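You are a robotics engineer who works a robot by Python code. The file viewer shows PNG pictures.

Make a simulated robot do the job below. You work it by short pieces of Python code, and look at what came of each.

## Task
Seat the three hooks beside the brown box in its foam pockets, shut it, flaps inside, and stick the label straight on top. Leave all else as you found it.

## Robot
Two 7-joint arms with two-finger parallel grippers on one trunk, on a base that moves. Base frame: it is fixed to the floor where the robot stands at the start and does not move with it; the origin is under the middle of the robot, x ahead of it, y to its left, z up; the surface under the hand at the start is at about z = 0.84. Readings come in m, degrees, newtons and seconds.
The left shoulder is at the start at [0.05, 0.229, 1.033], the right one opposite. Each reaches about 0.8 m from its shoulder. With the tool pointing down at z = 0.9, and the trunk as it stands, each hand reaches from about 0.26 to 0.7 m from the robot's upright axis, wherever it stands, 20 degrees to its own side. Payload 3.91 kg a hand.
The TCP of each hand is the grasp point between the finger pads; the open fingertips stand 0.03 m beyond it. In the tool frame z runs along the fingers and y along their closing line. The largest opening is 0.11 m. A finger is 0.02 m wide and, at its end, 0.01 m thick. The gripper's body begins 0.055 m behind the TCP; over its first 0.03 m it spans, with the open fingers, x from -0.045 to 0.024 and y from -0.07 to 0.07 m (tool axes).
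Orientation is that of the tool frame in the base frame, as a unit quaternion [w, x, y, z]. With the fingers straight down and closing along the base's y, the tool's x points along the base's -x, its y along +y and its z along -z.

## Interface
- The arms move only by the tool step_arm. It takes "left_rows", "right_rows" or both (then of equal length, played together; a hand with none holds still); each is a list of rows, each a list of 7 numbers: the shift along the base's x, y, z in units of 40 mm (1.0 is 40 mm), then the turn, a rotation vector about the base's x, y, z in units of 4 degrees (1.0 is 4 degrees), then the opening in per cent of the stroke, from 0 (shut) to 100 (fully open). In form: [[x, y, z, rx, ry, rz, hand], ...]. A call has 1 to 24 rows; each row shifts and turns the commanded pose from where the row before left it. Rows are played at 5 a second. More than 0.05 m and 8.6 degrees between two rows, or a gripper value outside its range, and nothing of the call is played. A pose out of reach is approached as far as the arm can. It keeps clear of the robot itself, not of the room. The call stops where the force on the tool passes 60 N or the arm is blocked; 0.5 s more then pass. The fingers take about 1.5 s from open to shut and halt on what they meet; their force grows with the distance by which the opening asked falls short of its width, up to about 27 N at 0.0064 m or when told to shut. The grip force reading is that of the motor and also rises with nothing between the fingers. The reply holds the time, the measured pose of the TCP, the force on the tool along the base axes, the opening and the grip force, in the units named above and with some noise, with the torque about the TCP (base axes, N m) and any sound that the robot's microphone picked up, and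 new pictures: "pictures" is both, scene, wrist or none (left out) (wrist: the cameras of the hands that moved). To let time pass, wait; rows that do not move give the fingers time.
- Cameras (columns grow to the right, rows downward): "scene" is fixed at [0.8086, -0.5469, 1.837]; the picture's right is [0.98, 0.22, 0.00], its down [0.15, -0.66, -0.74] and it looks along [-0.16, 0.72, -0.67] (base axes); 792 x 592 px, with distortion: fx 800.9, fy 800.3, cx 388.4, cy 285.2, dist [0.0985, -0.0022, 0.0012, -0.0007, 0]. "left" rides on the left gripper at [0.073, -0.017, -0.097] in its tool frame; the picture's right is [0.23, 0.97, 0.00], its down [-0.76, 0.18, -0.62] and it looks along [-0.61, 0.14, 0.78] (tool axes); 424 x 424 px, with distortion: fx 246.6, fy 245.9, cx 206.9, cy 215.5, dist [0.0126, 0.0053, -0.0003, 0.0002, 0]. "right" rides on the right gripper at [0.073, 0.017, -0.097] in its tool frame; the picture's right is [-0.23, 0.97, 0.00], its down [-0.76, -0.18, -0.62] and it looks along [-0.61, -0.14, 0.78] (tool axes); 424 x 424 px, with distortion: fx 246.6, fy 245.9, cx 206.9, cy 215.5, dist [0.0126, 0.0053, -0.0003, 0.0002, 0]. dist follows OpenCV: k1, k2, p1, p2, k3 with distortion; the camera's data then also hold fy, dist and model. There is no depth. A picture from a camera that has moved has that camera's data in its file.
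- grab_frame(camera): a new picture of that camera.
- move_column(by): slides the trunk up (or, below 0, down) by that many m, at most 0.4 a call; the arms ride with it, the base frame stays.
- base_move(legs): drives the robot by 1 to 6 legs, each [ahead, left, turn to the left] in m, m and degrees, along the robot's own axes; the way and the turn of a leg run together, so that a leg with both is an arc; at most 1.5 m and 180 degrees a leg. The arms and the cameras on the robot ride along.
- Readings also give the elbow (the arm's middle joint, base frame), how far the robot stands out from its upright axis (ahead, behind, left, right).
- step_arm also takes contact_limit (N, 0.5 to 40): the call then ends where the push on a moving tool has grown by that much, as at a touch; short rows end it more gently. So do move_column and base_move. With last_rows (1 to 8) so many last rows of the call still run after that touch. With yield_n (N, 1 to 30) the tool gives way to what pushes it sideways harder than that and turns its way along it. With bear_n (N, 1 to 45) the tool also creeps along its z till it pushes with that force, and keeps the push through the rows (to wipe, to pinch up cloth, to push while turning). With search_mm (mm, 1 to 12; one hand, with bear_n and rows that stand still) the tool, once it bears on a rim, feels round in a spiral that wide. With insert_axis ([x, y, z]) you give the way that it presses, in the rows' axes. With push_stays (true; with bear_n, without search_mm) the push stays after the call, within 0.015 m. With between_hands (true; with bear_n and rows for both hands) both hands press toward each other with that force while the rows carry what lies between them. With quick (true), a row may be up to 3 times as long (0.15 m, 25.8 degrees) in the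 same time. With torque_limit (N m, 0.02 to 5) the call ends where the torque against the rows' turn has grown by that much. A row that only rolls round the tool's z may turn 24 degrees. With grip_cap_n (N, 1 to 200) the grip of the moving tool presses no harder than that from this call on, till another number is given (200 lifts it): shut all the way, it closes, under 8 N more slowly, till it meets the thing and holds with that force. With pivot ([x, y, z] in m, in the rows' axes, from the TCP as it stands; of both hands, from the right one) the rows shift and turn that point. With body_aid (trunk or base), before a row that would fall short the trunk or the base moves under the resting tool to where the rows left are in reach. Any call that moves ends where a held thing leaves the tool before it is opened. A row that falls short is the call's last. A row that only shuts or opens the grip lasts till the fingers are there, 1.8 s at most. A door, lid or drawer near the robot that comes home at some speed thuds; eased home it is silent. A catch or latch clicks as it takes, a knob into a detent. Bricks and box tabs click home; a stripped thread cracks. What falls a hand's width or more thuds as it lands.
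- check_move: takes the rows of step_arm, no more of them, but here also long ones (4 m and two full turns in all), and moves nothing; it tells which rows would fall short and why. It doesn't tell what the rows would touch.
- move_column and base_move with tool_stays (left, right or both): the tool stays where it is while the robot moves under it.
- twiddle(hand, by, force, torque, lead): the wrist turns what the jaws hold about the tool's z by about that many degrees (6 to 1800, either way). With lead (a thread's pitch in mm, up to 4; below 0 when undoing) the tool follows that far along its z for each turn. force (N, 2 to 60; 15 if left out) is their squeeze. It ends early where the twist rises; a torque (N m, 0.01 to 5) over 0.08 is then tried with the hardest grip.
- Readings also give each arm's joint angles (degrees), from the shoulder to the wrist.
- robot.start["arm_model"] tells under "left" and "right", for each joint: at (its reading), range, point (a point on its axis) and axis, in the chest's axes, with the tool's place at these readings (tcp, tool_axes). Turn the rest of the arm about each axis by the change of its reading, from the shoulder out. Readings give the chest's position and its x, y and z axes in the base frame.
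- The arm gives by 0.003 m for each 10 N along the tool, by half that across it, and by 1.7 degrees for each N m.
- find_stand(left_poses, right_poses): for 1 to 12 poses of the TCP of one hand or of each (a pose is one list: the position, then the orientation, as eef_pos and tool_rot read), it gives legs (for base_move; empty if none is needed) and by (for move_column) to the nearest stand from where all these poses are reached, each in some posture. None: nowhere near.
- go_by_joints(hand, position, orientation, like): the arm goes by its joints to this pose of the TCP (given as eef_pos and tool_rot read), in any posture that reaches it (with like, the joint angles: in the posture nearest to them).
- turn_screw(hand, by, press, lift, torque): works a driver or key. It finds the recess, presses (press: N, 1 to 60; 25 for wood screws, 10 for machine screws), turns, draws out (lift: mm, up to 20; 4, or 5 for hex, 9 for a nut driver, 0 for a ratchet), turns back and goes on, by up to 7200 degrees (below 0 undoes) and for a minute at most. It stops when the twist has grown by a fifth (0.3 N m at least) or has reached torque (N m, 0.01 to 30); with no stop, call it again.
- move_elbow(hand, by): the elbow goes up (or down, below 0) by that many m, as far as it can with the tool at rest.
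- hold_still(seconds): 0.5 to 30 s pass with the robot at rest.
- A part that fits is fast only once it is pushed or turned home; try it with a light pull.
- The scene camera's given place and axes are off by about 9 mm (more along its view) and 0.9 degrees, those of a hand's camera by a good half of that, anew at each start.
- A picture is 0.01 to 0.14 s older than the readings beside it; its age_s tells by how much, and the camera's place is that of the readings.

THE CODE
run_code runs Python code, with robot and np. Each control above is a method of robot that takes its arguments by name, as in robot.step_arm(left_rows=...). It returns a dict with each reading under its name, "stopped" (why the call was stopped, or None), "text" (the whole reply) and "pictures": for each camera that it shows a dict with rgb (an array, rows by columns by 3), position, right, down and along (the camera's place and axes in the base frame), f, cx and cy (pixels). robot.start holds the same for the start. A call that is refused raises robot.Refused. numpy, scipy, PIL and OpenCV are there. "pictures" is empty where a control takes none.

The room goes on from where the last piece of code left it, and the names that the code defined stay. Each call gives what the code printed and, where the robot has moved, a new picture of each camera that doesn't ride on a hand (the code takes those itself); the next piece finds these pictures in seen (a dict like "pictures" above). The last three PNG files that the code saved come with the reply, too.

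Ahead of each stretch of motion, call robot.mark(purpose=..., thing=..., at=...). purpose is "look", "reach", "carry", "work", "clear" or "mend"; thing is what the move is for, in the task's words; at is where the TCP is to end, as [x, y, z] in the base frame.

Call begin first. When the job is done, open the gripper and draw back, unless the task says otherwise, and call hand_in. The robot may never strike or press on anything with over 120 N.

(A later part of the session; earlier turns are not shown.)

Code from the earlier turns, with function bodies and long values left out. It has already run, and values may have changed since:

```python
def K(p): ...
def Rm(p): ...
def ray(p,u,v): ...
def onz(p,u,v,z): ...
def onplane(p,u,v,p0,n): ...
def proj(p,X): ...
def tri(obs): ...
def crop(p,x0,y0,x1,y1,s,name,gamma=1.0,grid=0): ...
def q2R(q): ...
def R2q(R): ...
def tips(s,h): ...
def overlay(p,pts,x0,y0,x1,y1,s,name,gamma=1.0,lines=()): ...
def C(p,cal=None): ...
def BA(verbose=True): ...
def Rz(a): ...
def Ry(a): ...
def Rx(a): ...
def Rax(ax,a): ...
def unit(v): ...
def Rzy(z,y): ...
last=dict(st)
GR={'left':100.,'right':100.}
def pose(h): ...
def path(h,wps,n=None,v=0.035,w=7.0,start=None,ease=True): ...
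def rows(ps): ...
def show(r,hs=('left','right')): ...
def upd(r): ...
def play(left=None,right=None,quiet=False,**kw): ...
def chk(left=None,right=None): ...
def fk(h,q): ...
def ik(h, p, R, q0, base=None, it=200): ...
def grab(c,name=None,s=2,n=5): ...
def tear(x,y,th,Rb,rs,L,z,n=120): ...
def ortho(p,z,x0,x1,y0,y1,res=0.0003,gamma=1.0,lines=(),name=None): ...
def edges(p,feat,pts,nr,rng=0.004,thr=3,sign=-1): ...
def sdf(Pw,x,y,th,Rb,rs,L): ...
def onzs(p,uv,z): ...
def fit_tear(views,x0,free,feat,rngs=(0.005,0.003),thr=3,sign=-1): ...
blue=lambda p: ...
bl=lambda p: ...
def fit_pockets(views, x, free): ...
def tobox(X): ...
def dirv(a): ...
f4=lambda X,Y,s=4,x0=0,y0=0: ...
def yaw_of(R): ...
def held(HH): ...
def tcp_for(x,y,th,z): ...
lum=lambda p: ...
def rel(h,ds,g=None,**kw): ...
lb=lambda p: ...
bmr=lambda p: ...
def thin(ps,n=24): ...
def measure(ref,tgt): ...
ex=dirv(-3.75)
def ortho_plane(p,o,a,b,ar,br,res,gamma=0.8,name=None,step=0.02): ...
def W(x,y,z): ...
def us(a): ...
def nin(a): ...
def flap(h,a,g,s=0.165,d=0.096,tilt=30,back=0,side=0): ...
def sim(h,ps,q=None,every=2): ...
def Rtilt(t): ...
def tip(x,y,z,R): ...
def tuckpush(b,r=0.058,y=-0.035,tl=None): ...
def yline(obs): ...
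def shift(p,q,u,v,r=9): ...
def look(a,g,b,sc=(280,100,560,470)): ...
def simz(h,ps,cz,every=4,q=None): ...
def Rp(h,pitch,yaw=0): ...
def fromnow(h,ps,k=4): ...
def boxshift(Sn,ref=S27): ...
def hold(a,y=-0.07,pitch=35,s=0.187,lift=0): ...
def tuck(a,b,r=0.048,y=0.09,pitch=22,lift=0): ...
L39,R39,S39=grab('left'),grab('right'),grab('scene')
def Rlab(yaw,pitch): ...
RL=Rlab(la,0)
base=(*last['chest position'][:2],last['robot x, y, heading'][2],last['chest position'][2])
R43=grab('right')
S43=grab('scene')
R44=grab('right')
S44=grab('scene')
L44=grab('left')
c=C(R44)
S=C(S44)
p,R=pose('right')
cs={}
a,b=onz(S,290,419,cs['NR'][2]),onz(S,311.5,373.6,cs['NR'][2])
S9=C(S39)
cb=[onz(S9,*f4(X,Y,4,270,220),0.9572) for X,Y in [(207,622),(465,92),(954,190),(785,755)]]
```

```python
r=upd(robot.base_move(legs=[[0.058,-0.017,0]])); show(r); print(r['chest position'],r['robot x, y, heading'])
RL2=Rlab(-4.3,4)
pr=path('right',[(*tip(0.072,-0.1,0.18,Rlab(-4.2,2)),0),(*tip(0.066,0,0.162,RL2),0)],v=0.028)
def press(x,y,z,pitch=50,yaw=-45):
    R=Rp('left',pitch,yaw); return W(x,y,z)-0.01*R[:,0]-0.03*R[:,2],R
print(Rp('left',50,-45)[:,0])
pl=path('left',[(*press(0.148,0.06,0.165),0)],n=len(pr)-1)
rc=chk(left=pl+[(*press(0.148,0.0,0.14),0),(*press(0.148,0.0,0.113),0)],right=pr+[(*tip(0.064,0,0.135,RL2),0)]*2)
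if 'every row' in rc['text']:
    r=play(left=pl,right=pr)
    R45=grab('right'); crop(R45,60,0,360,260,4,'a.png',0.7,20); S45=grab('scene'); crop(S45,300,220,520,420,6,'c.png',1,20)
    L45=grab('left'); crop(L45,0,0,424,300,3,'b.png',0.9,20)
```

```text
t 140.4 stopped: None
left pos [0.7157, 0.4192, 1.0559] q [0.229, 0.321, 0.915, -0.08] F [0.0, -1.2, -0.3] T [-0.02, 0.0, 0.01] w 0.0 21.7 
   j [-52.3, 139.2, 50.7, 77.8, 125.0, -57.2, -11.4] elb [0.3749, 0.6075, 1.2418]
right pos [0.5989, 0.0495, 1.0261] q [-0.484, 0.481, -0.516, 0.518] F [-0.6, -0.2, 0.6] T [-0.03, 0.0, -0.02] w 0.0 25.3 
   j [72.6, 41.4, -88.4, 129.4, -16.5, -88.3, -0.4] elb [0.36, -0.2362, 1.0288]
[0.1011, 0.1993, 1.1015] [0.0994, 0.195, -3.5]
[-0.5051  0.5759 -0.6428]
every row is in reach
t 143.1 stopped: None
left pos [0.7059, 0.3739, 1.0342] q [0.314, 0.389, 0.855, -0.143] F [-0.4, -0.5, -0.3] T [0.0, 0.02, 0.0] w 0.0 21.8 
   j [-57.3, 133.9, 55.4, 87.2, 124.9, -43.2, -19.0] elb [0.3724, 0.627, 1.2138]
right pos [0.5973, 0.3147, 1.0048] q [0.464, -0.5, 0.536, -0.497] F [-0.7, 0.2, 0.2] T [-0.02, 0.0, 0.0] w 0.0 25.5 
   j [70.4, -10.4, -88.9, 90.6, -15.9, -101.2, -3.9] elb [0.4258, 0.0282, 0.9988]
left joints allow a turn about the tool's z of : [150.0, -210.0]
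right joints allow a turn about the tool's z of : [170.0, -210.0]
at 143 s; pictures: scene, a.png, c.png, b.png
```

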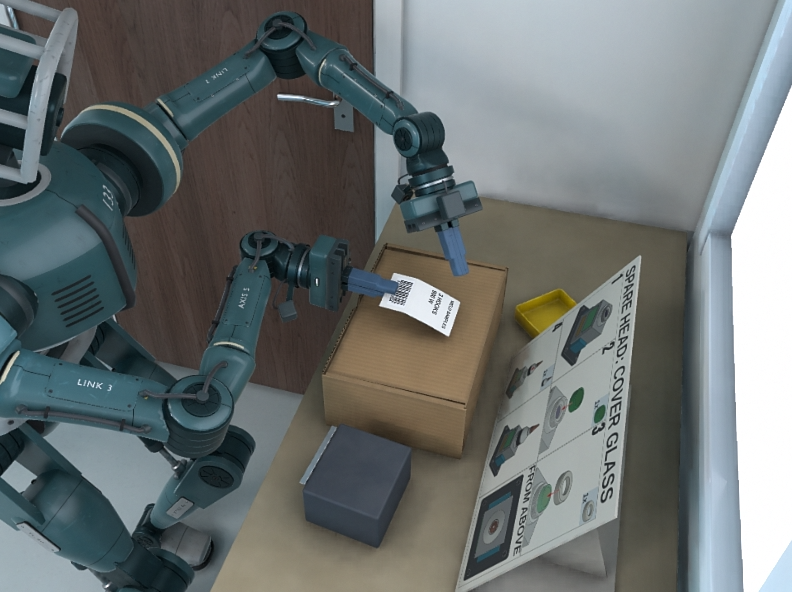

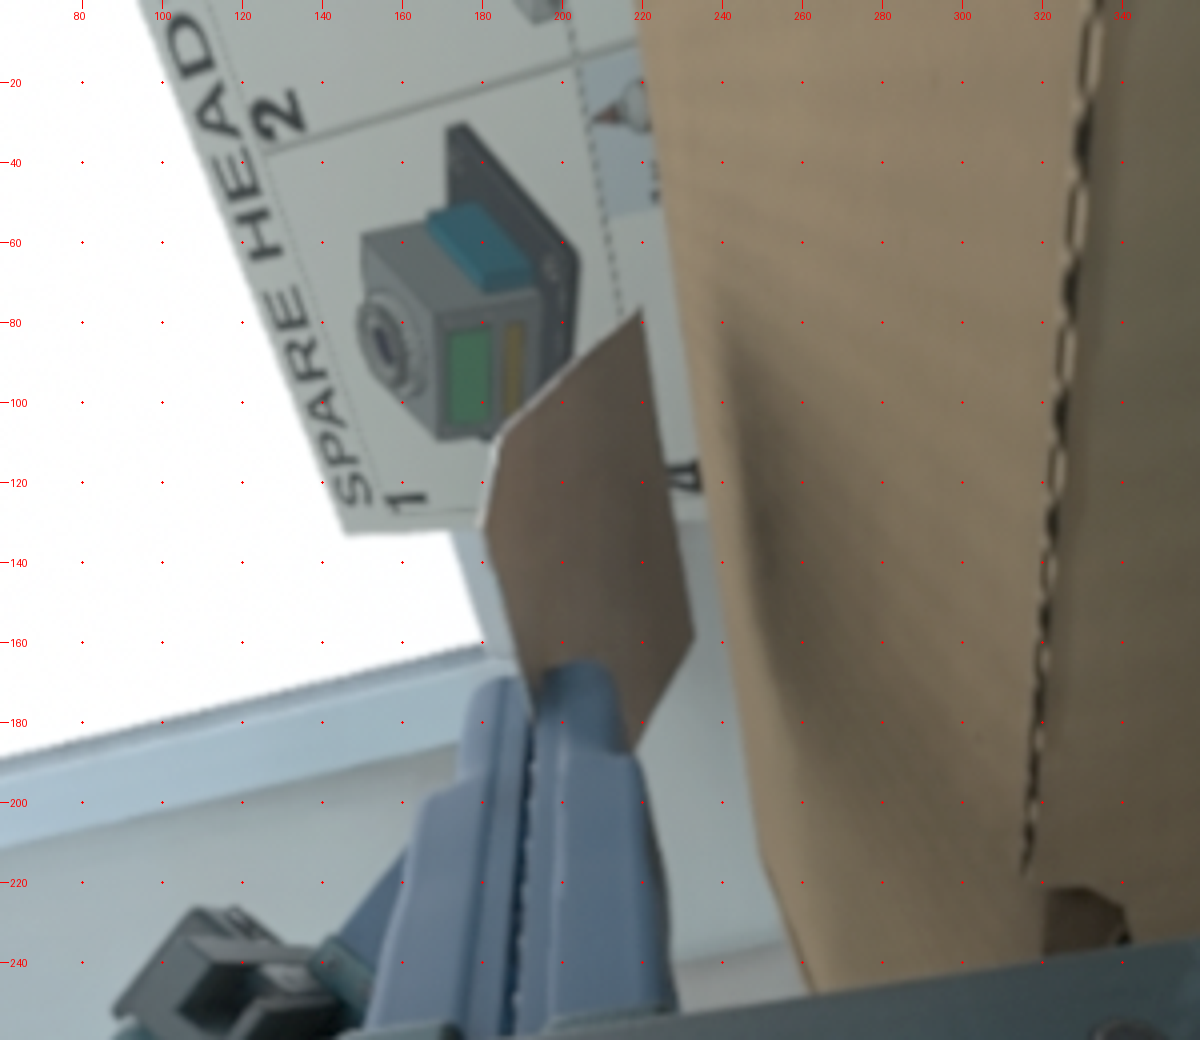

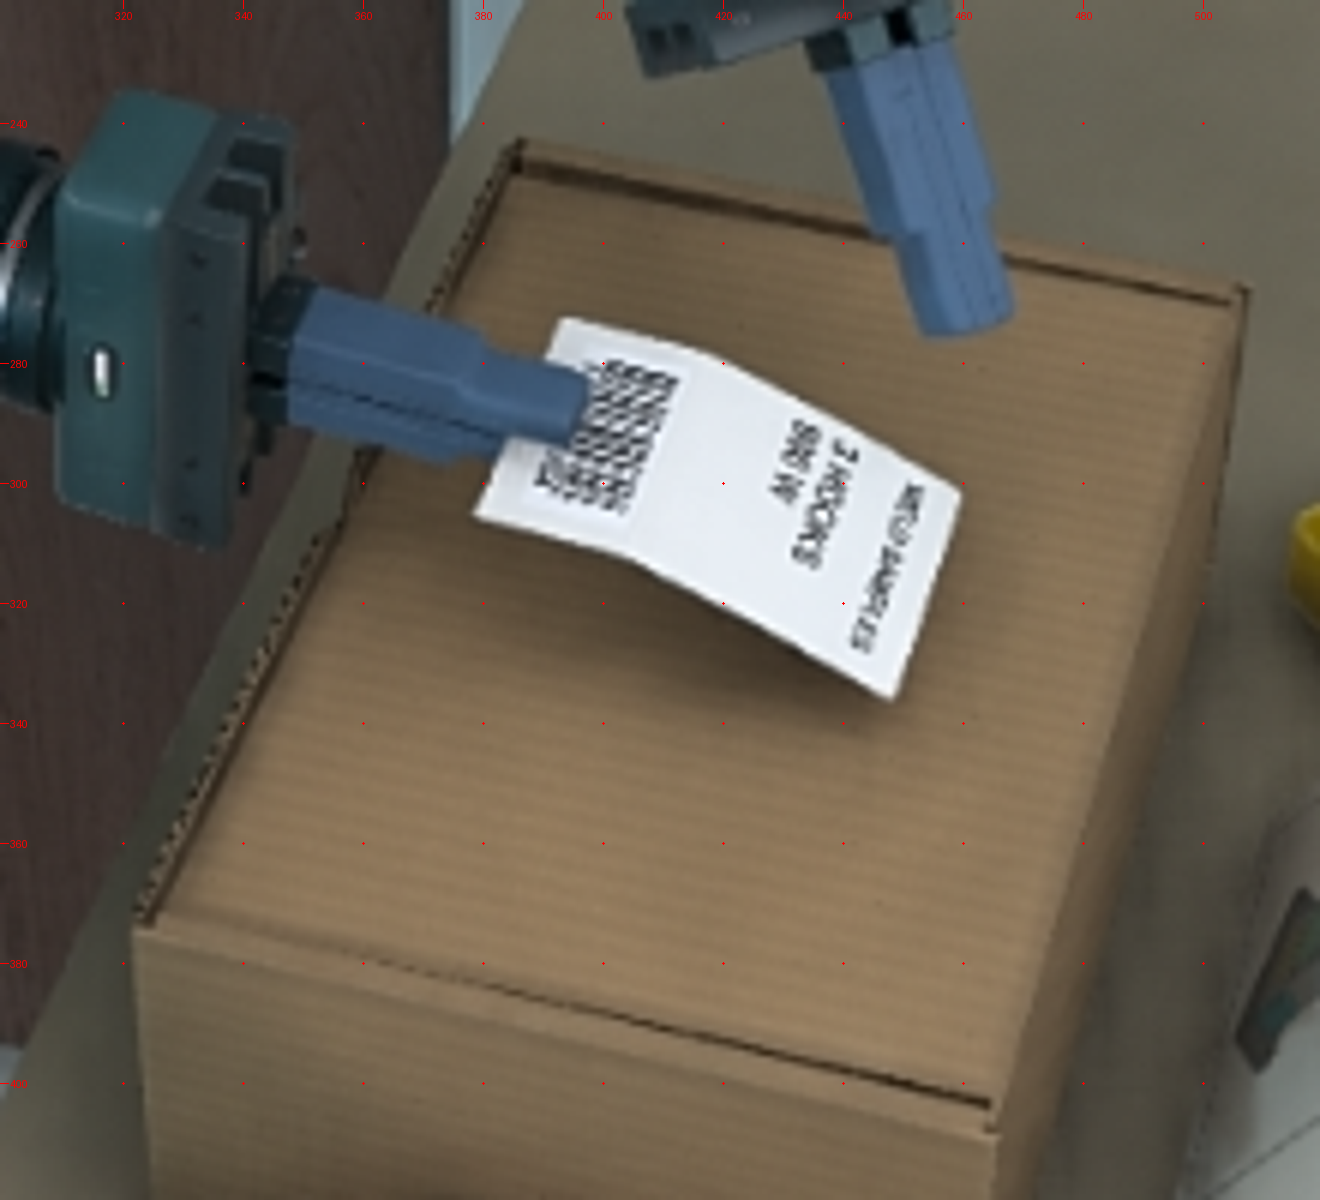

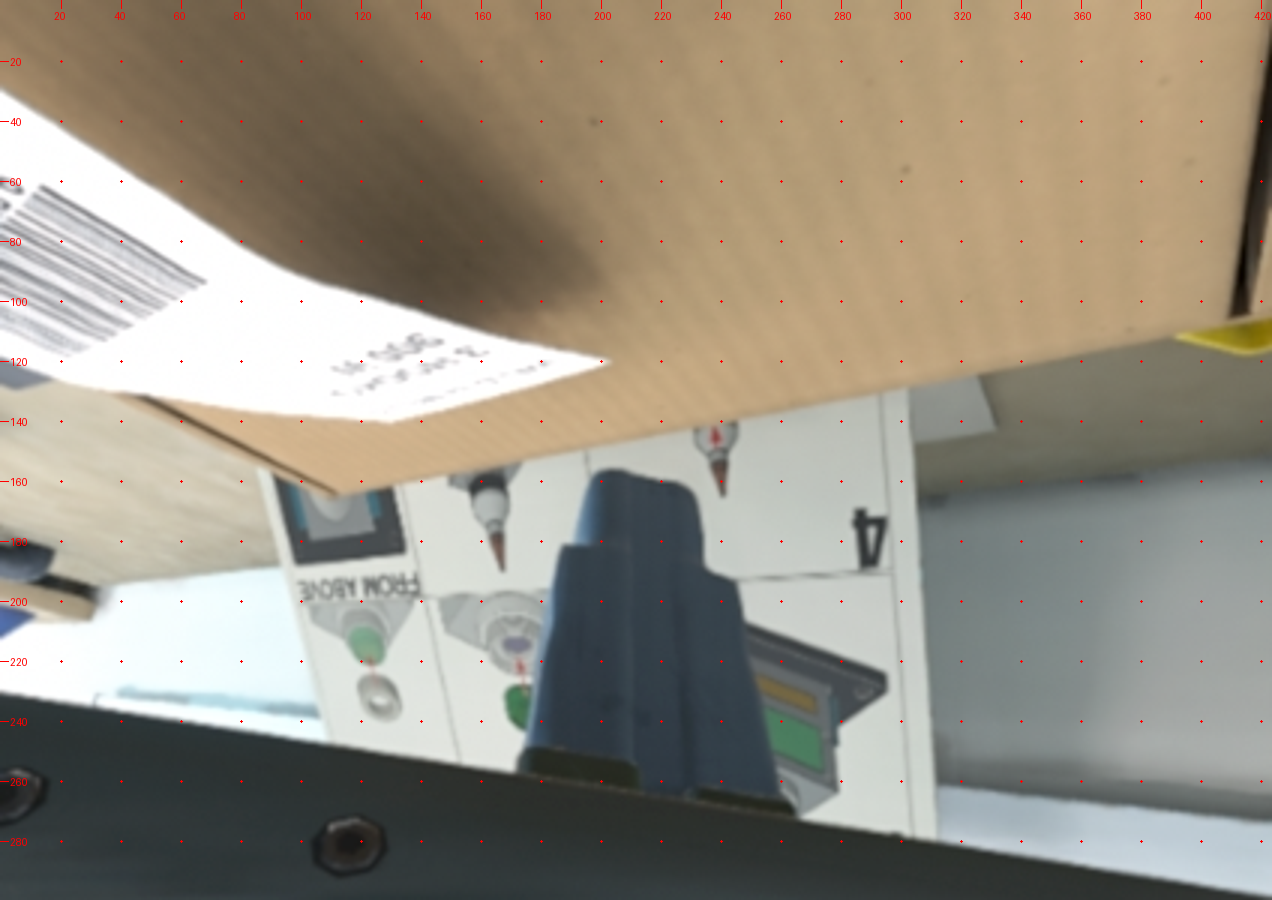

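```python
S=C(S45);c=C(R45);l=C(L45)
FR=tri([(S,448.3,336.3),(c,219.8,76),(l,130,140.3)])[0];FL=tri([(S,459.8,301.2),(c,233.2,158.8),(l,203.5,120)])[0];NR=tri([(S,378,305.4),(c,180.3,132)])[0];NL=onz(S,393,272.2,NR[2])
ang=lambda a,b:np.degrees(np.arctan2(*(b-a)[[1,0]]))
print([tobox(x) for x in (FR,FL,NR,NL)]); ya=[ang(NR,FR),ang(NL,FL),ang(FR,FL)-90,ang(NR,NL)-90]; print(ya)
if abs(np.mean(ya)+4.1)<1:
    pr=path('right',[(*tip(0.066,0,0.148,RL2),0),(*tip(0.0645,0,0.135,RL2),0)],n=6)
    pl=path('left',[(*press(0.148,0.0,0.145),0)],n=6)
    r=play(left=pl,right=pr)
    robot.mark(purpose='work',thing='label',at=press(0.148,0,0.116)[0].tolist())
    r=play(left=path('left',[(*press(0.148,0.0,0.108),0)],v=0.005,ease=False),contact_limit=8); show(r,['right'])
    p,R=pose('left'); print(tobox(p+0.03*R[:,2]+0.01*R[:,0]))
    R46=grab('right'); crop(R46,60,0,360,260,4,'a.png',0.7,20); S46=grab('scene'); crop(S46,300,220,520,420,6,'c.png',1,20)
    L46=grab('left'); crop(L46,0,0,424,300,3,'b.png',0.9,20)
```

```text
[array([ 0.1584, -0.0393,  0.1305]), array([0.1584, 0.0365, 0.131 ]), array([ 0.0491, -0.0382,  0.1619]), array([0.0497, 0.0386, 0.1619])]
[np.float64(-4.328567745674883), np.float64(-4.865871179586708), np.float64(-3.75916898046637), np.float64(-4.14345202069471)]
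t 144.7 stopped: None
left pos [0.7022, 0.3164, 1.0135] q [0.31, 0.388, 0.857, -0.139] F [0.4, -0.4, -0.5] T [0.01, 0.02, -0.05] w 0.0 21.1 
   j [-57.9, 141.4, 53.0, 89.5, 121.6, -36.6, -9.7] elb [0.3932, 0.5932, 1.2266]
right pos [0.5968, 0.314, 0.9774] q [0.465, -0.495, 0.537, -0.501] F [-0.2, 0.1, -0.4] T [-0.01, 0.02, 0.0] w 0.0 26.1 
   j [68.4, -10.6, -92.3, 88.5, -17.7, -100.6, -0.3] elb [0.422, 0.0287, 0.99]
left joints allow a turn about the tool's z of : [160.0, -190.0]
right joints allow a turn about the tool's z of : [180.0, -210.0]
t 147.1 stopped: stopped in row 8 (left hand): the force on the tool changed by as much as was asked; the commanded pose now lies on the row's line, as far along as the tool got
left pos [0.7001, 0.3153, 0.9863] q [0.313, 0.388, 0.855, -0.143] F [-0.1, -1.3, 0.1] T [0.0, -0.03, 0.02] w 0.0 21.2 
   j [-60.5, 141.3, 51.7, 90.6, 119.8, -32.5, -9.1] elb [0.3948, 0.5939, 1.2155]
left joints allow a turn about the tool's z of : [160.0, -190.0]
stopped in row 8 (left hand) : the force on the tool changed by as much as was asked; the commanded pose now lies on the row's line, as far along as the tool got
t 147.1 stopped: stopped in row 8 (left hand): the force on the tool changed by as much as was asked; the commanded pose now lies on the row's line, as far along as the tool got
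right pos [0.5972, 0.3153, 0.9755] q [0.465, -0.495, 0.537, -0.5] F [1.0, -0.4, -0.7] T [-0.01, 0.01, 0.01] w 0.0 25.7 
   j [68.4, -10.6, -92.3, 88.4, -17.7, -100.5, -0.3] elb [0.422, 0.0287, 0.99]
left joints allow a turn about the tool's z of : [160.0, -190.0]
stopped in row 8 (left hand) : the force on the tool changed by as much as was asked; the commanded pose now lies on the row's line, as far along as the tool got
[ 0.1465 -0.0007  0.1169]
at 147 s; pictures: scene, a.png, c.png, b.png
```

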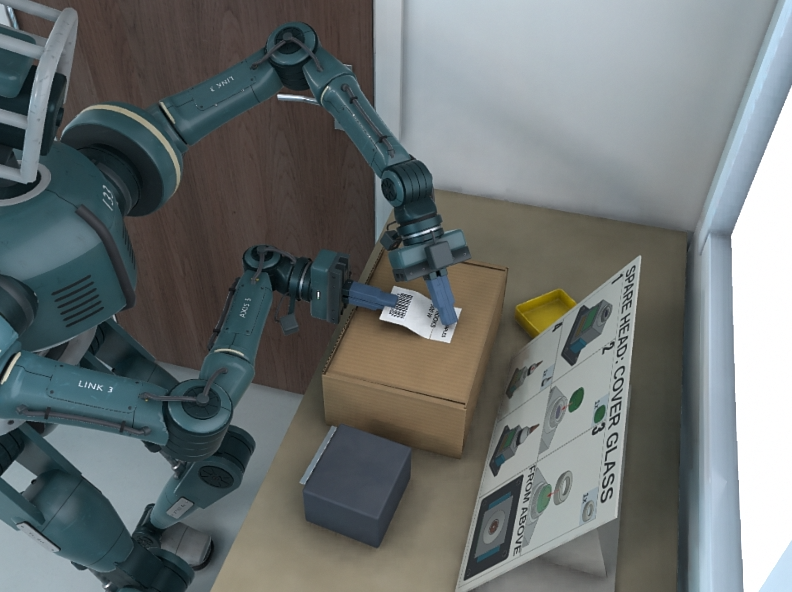

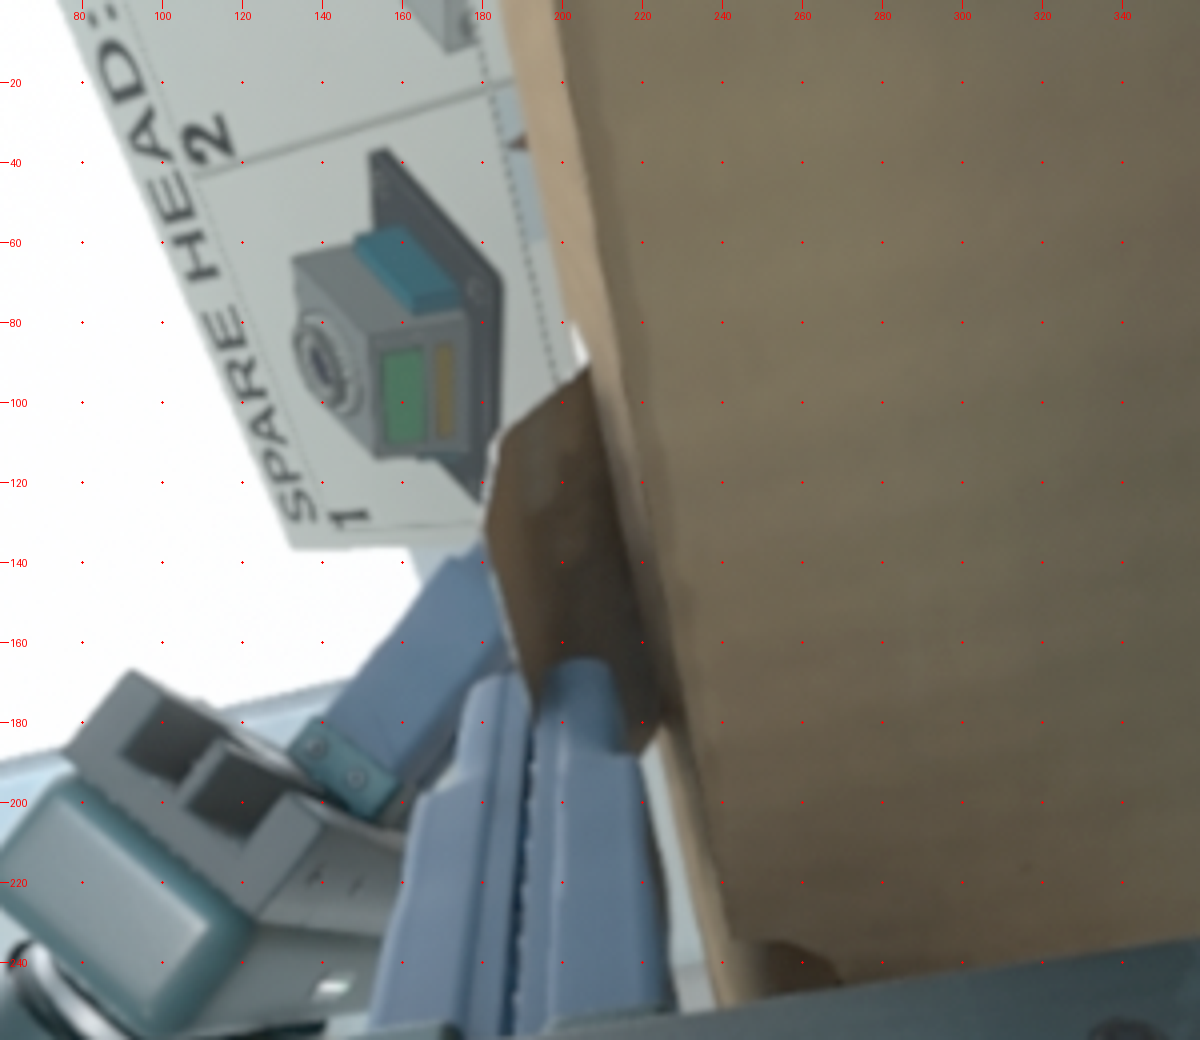

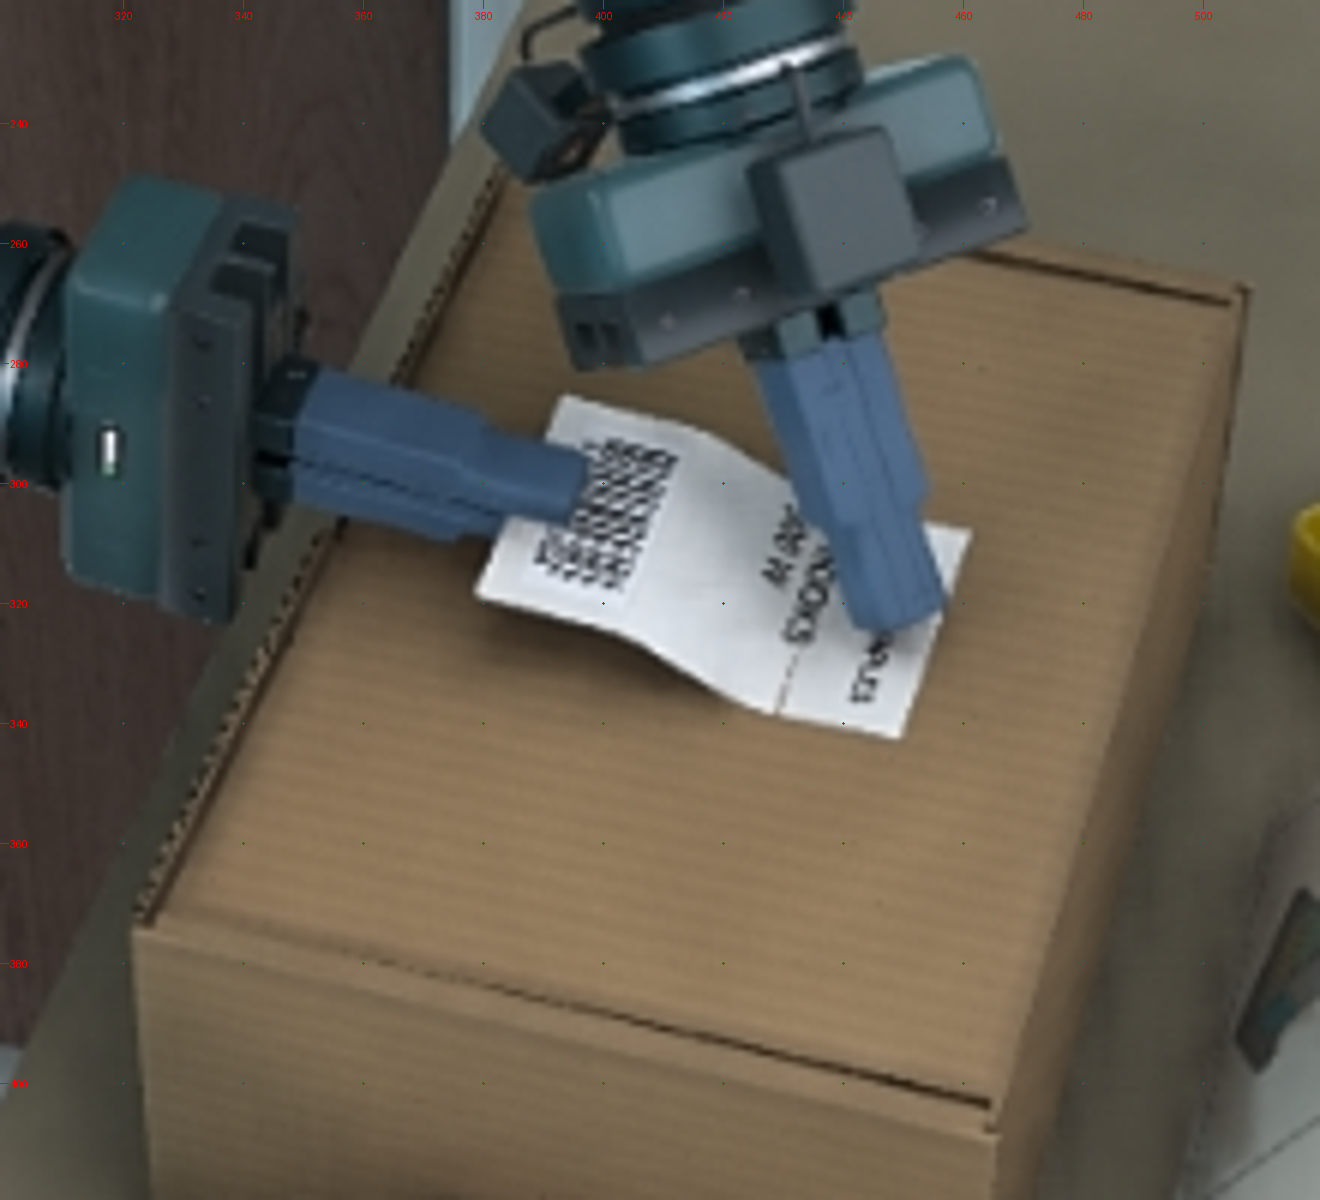

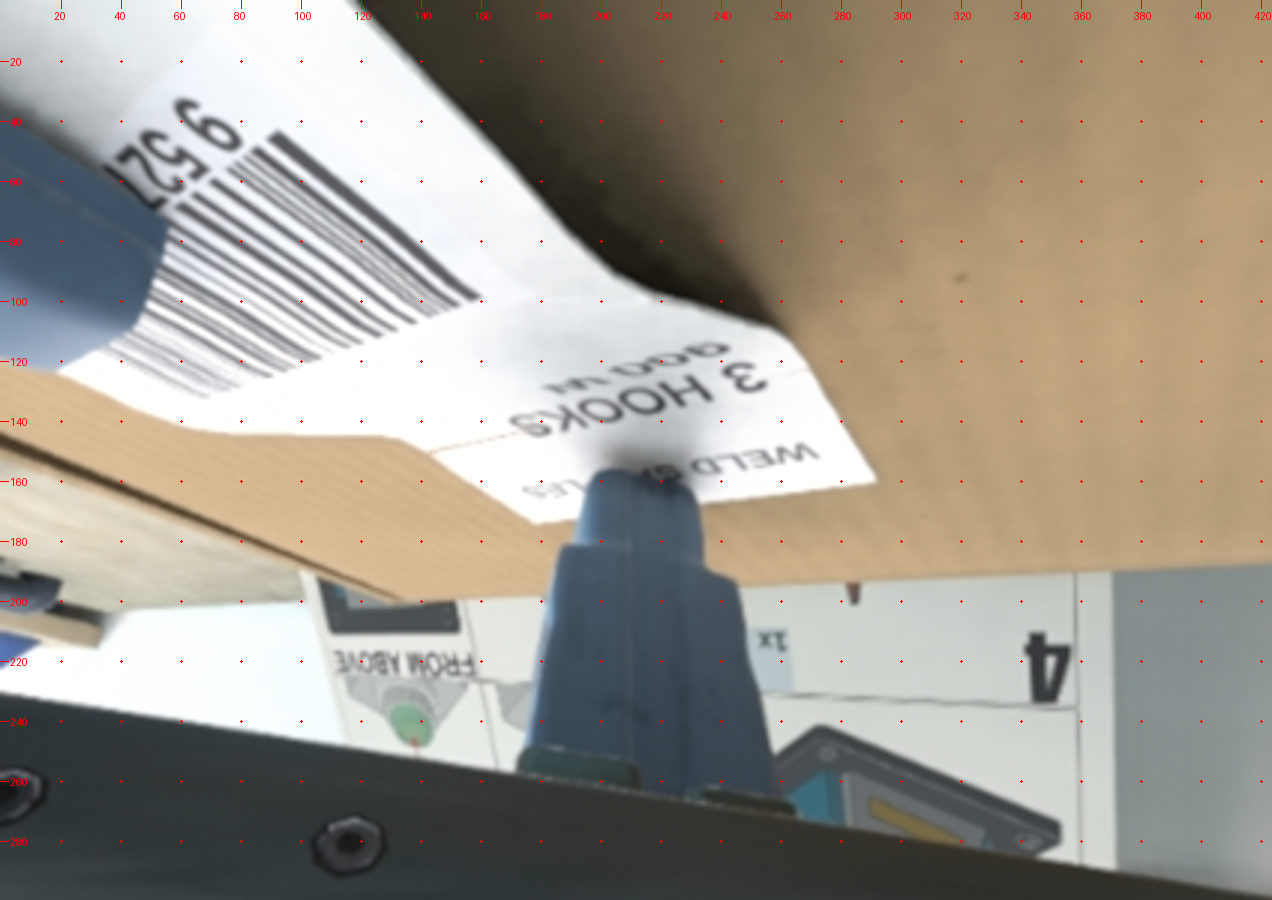

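```python
print(GR)
print(last['text'][:3000])
S47=grab('scene'); L47=grab('left'); R47=grab('right')
crop(S47,300,200,540,420,4,'s47.png',1.0,False)
crop(L47,0,0,424,424,2,'l47.png',1.0,False)
crop(R47,0,0,424,424,2,'r47.png',1.0,False)
```

```text
{'left': 0.0, 'right': 0.0}
time: 147.1
left_eef_pos: [0.7001, 0.3153, 0.9863]
left_tool_rot: [0.313, 0.388, 0.855, -0.143]
left_contact_force: [-0.1, -1.3, 0.1]
left_wrist_torque: [0.0, -0.03, 0.02]
left_gripper_width: 0.0
left_finger_force: 21.2
left_joint angles: [-60.5, 141.3, 51.7, 90.6, 119.8, -32.5, -9.1]
left_elbow: [0.3948, 0.5939, 1.2155]
right_eef_pos: [0.5972, 0.3153, 0.9755]
right_tool_rot: [0.465, -0.495, 0.537, -0.5]
right_contact_force: [1.0, -0.4, -0.7]
right_wrist_torque: [-0.01, 0.01, 0.01]
right_gripper_width: 0.0
right_finger_force: 25.7
right_joint angles: [68.4, -10.6, -92.3, 88.4, -17.7, -100.5, -0.3]
right_elbow: [0.422, 0.0287, 0.99]
left joints allow a turn about the tool's z of: [160.0, -190.0]
trunk travel left (down, up): [-0.321, 0.182]
robot x, y, heading: [0.0997, 0.1949, -3.5]
stands out: [0.62, 0.295, 0.485, 0.295]
chest position: [0.1011, 0.1993, 1.1015]
chest axes: [[0.9984, -0.0557, 0.0], [0.0557, 0.9984, 0.0], [0.0, 0.0, 1.0]]
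stopped in row 8 (left hand): the force on the tool changed by as much as was asked; the commanded pose now lies on the row's line, as far along as the tool got
at 147 s; pictures: s47.png, l47.png, r47.png
```

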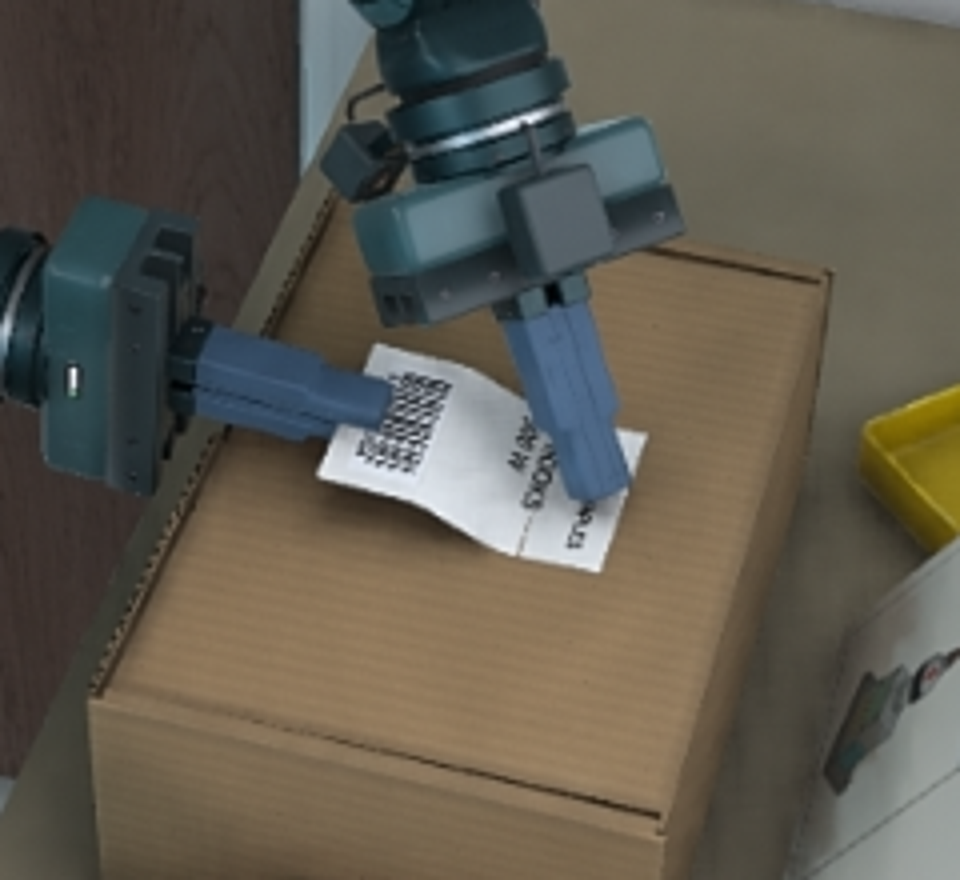

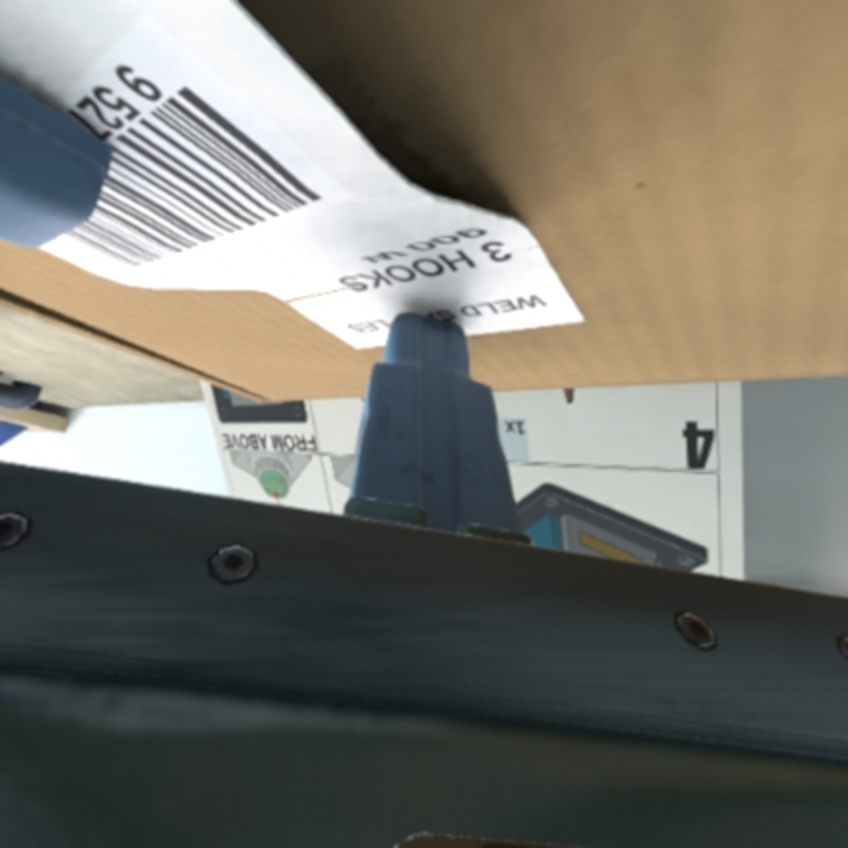

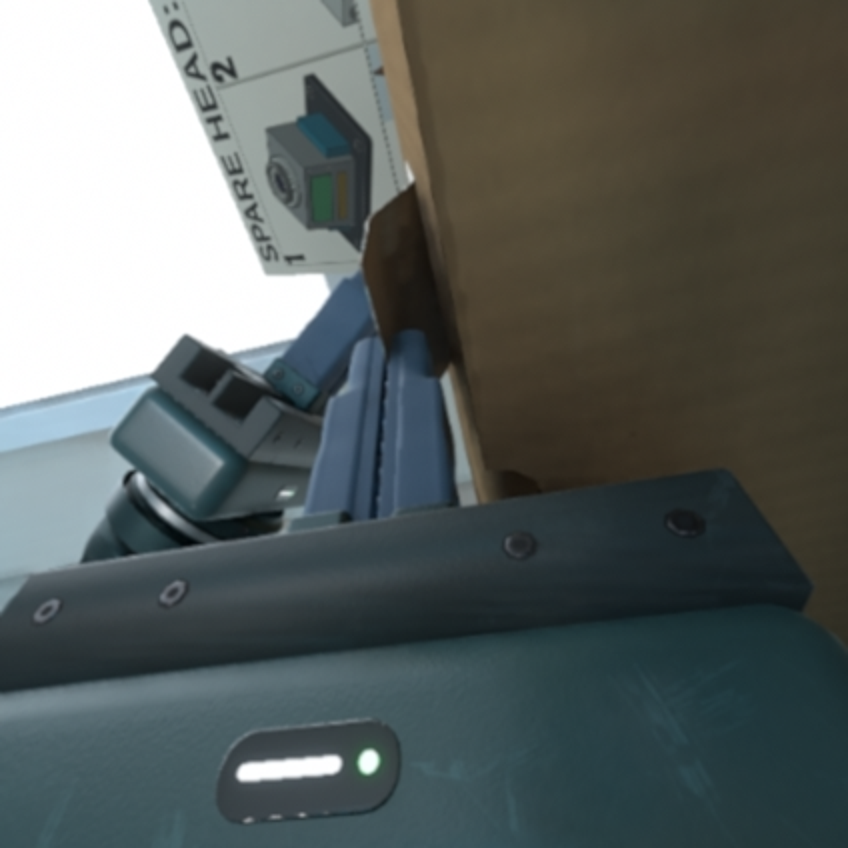

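```python
p0,R0=pose('right')
print(tobox(p0), tobox(p0+0.03*R0[:,2]))
a=p0+np.array([0,0,0.005])
b=a-0.035*ex+np.array([0,0,0.002])
ps=path('right',[(a,R0,12),(b,R0,12)],n=8,ease=False)
chk(right=ps)
for dx,dy,dz,pit,yaw in [(-0.06,-0.2,0.06,10,-4),(-0.08,-0.25,0.08,15,-10),(-0.10,-0.3,0.08,20,-15)]:
    c=b+np.array([-0.012,-0.03,0.015])
    d=p0+np.array([dx,dy,dz])
    ps=path('right',[(a,R0,12),(b,R0,12),(c,R0,12),(d,Rlab(yaw,pit),100)],n=16)
    chk(right=ps)
```

```text
[0.0355 0.0009 0.1355] [0.0655 0.0005 0.1335]
every row is in reach
every row is in reach
every row is in reach
right hand would fall short: row 14, 15, 16 (row 14: joint 4, 6 at its end (1 is at the shoulder); short by 0.01 m and 0.0 degrees; the last pose is in reach with the trunk moved by -0.1 m; with body_aid the robot looks for a place from which the rows are in reach)
at 147 s; pictures: scene
```

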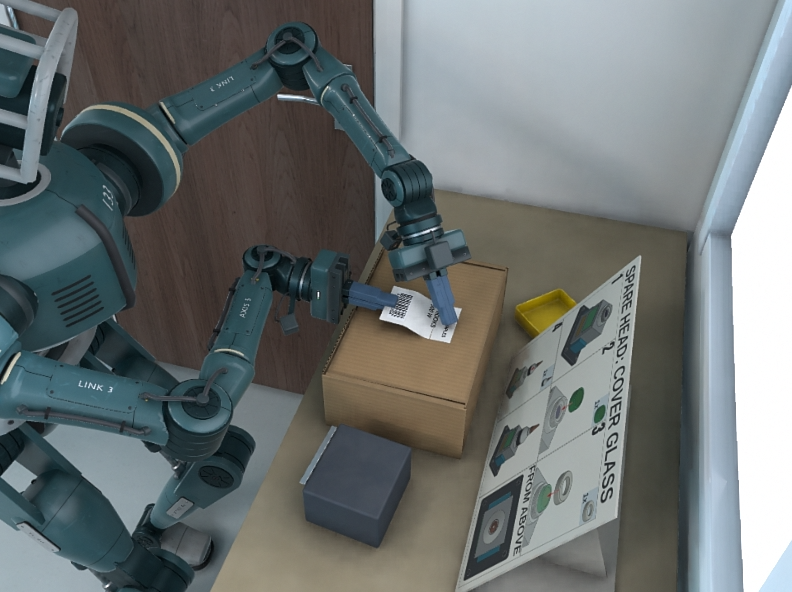

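```python
pl,Rl=pose('left')
robot.mark(purpose='work',thing='label',at=(pl+np.array([0,0,-0.002])).tolist())
rel('left',[(0,0,-0.002)])
robot.mark(purpose='clear',thing='label',at=b.tolist())
a1=p0+np.array([0,0,0.0025])
ps=[(p0,R0,0),(a1,R0,7),(a,R0,12)]+path('right',[(b,R0,12)],n=5,start=(a,R0,12))[1:]
r=play(right=ps); show(r,['left'])
S48=grab('scene'); L48=grab('left'); R48=grab('right')
crop(S48,300,200,540,420,4,'s48.png',1.0,False)
crop(L48,0,0,424,424,2,'l48.png',1.0,False)
crop(R48,0,0,424,424,2,'r48.png',1.0,False)
```

```text
t 147.3 stopped: None
left pos [0.7001, 0.3153, 0.9862] q [0.315, 0.387, 0.855, -0.142] F [-0.3, 0.6, 3.1] T [-0.01, -0.04, 0.01] w 0.0 21.2 
   j [-60.5, 141.2, 51.7, 90.6, 119.7, -32.3, -9.1] elb [0.3948, 0.5939, 1.2155]
left joints allow a turn about the tool's z of : [160.0, -190.0]
t 149.0 stopped: None
right pos [0.5621, 0.316, 0.9837] q [0.465, -0.495, 0.536, -0.501] F [-0.4, -0.5, 0.5] T [0.01, -0.01, 0.04] w 0.0133 0.1 
   j [67.6, -11.6, -92.8, 93.8, -18.8, -106.7, -2.1] elb [0.4178, 0.0329, 0.9871]
right joints allow a turn about the tool's z of : [170.0, -210.0]
t 149.0 stopped: None
left pos [0.6999, 0.3154, 0.9861] q [0.315, 0.387, 0.855, -0.142] F [-0.1, 1.5, 3.0] T [-0.04, -0.05, -0.05] w 0.0 21.2 
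   j [-60.6, 141.2, 51.7, 90.7, 119.6, -32.2, -9.0] elb [0.3948, 0.5939, 1.2155]
right joints allow a turn about the tool's z of : [170.0, -210.0]
at 149 s; pictures: scene, s48.png, l48.png, r48.png
```

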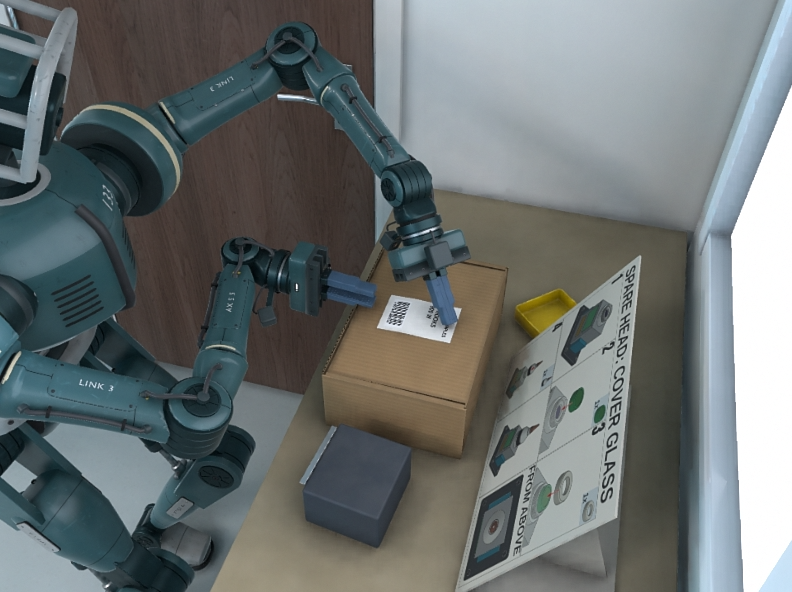

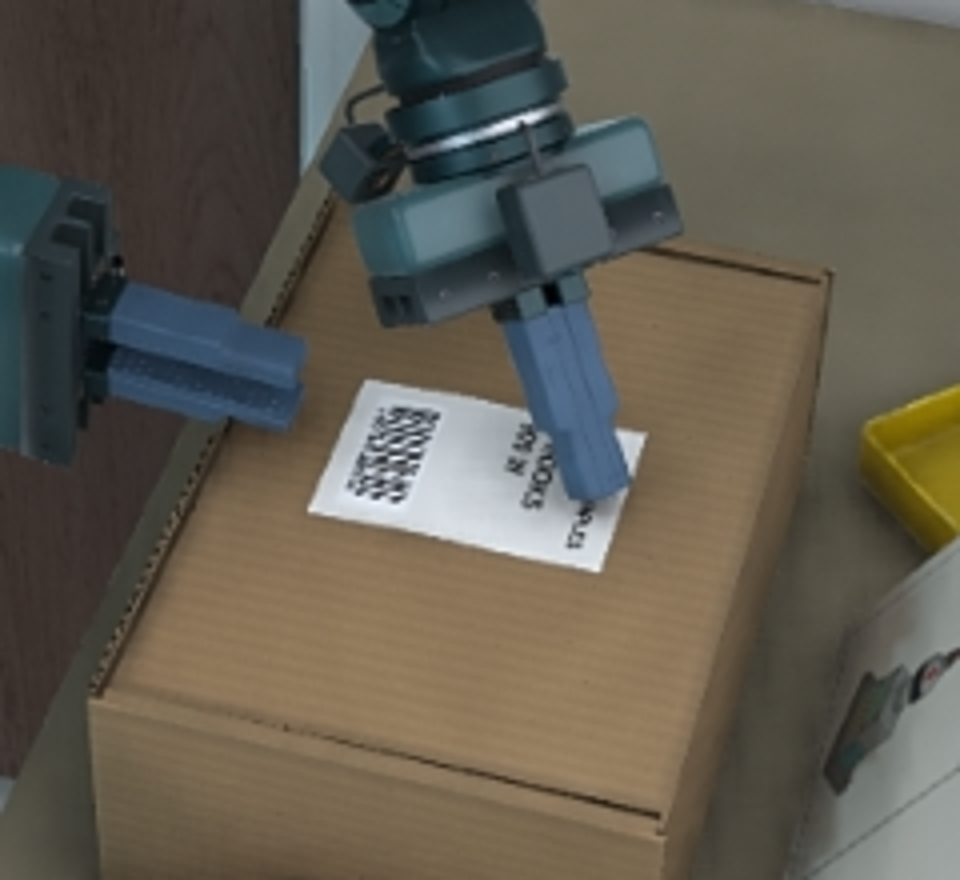

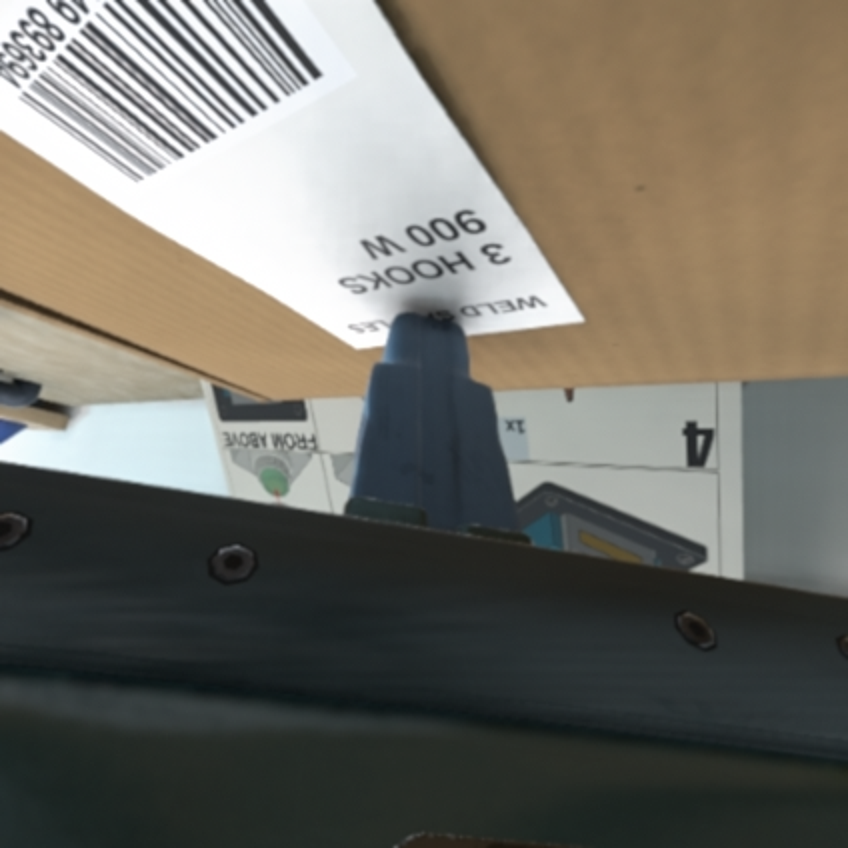

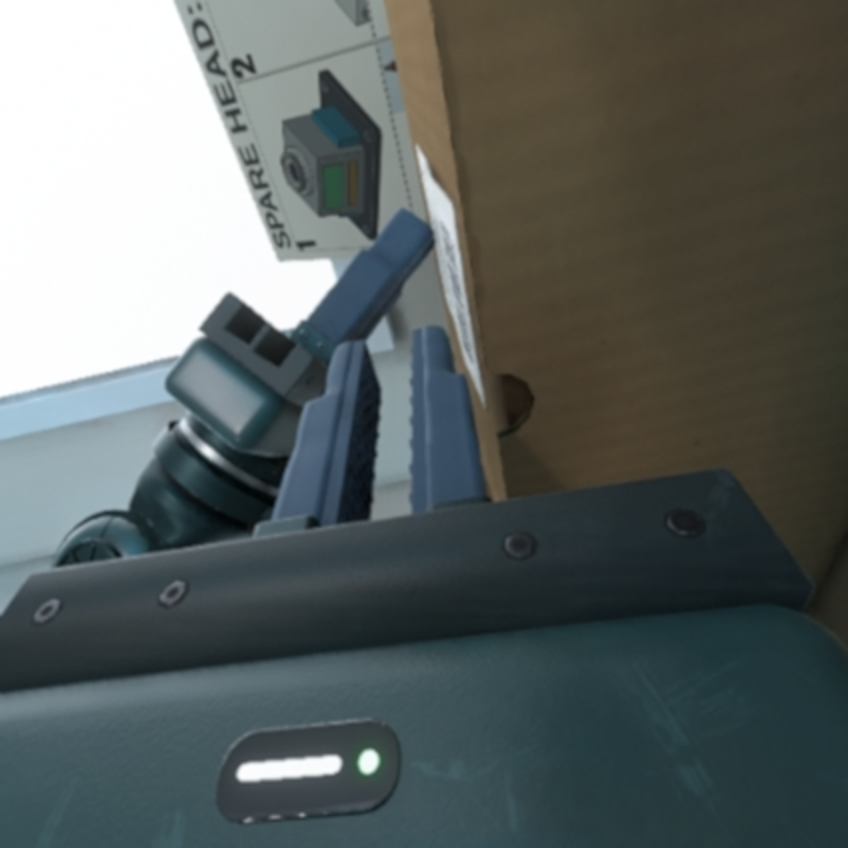

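```python
Cs=C(S48)
pts={'NL':(367,380),'FL':(649,433),'FR':(601,573),'NR':(307,513)}
Q={}
for k,(X,Y) in pts.items():
    u,v=f4(X,Y,4,300,200); Q[k]=onz(Cs,u,v,0.84+(0.1145 if k[0]=='N' else 0.1168)); print(k,tobox(Q[k]).round(4))
print(ang(Q['NL'],Q['FL']),ang(Q['NR'],Q['FR']),ang(Q['NR'],Q['NL']),ang(Q['FR'],Q['FL']))
pr,Rr=pose('right')
dR=np.array([0.52,0.05,1.075])
psR=path('right',[(pr+np.array([-0.008,-0.05,0.035]),Rr,20),(dR,Rlab(-10,15),100)],n=12)
chk(right=psR)
for pit,yaw in [(50,-45),(70,-30),(80,-20),(85,0),(70,0),(90,0)]:
    print(pit,yaw)
    ps=path('left',[(*press(0.053,0,0.114,pit,yaw),0),(*press(0.153,0,0.116,pit,yaw),0)],n=20,ease=False)
    chk(left=ps)
ortho(Cs,0.956,0.54,0.80,0.13,0.49,0.0004,1.0,name='o48.png')
```

```text
NL [0.0474 0.0373 0.1145]
FL [0.1618 0.0381 0.1168]
FR [ 0.1612 -0.0394  0.1168]
NR [ 0.0463 -0.0394  0.1145]
-3.3478838561774564 -3.75042300544104 85.47055556212747 85.79481469699438
every row is in reach
50 -45
every row is in reach
70 -30
left hand would fall short: row 19, 20 (row 19: joint 1, 2 at its end (1 is at the shoulder); short by 0.019 m and 0.0 degrees; another posture of the arm reaches the last pose; with body_aid the robot looks for a place from which the rows are in reach)
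80 -20
left hand would fall short: row 16, 17, 18, 19, 20 (row 16: joint 1, 2 at its end (1 is at the shoulder); short by 0.013 m and 0.0 degrees; another posture of the arm reaches the last pose; with body_aid the robot looks for a place from which the rows are in reach)
85 0
left hand would fall short: row 16, 17, 18, 19, 20 (row 16: joint 1, 2 at its end (1 is at the shoulder); short by 0.006 m and 0.0 degrees; another posture of the arm reaches the last pose; with body_aid the robot looks for a place from which the rows are in reach)
70 0
left hand would fall short: row 18, 19, 20 (row 18: joint 1, 2 at its end (1 is at the shoulder); short by 0.017 m and 0.0 degrees; another posture of the arm reaches the last pose; with body_aid the robot looks for a place from which the rows are in reach)
90 0
left hand would fall short: row 13, 14, 15, 16, 17, 18, 19, 20 (row 13: joint 1, 2 at its end (1 is at the shoulder); short by 0.001 m and 4.0 degrees; another posture of the arm reaches the last pose; with body_aid the robot looks for a place from which the rows are in reach)
at 149 s; pictures: scene, o48.png
```

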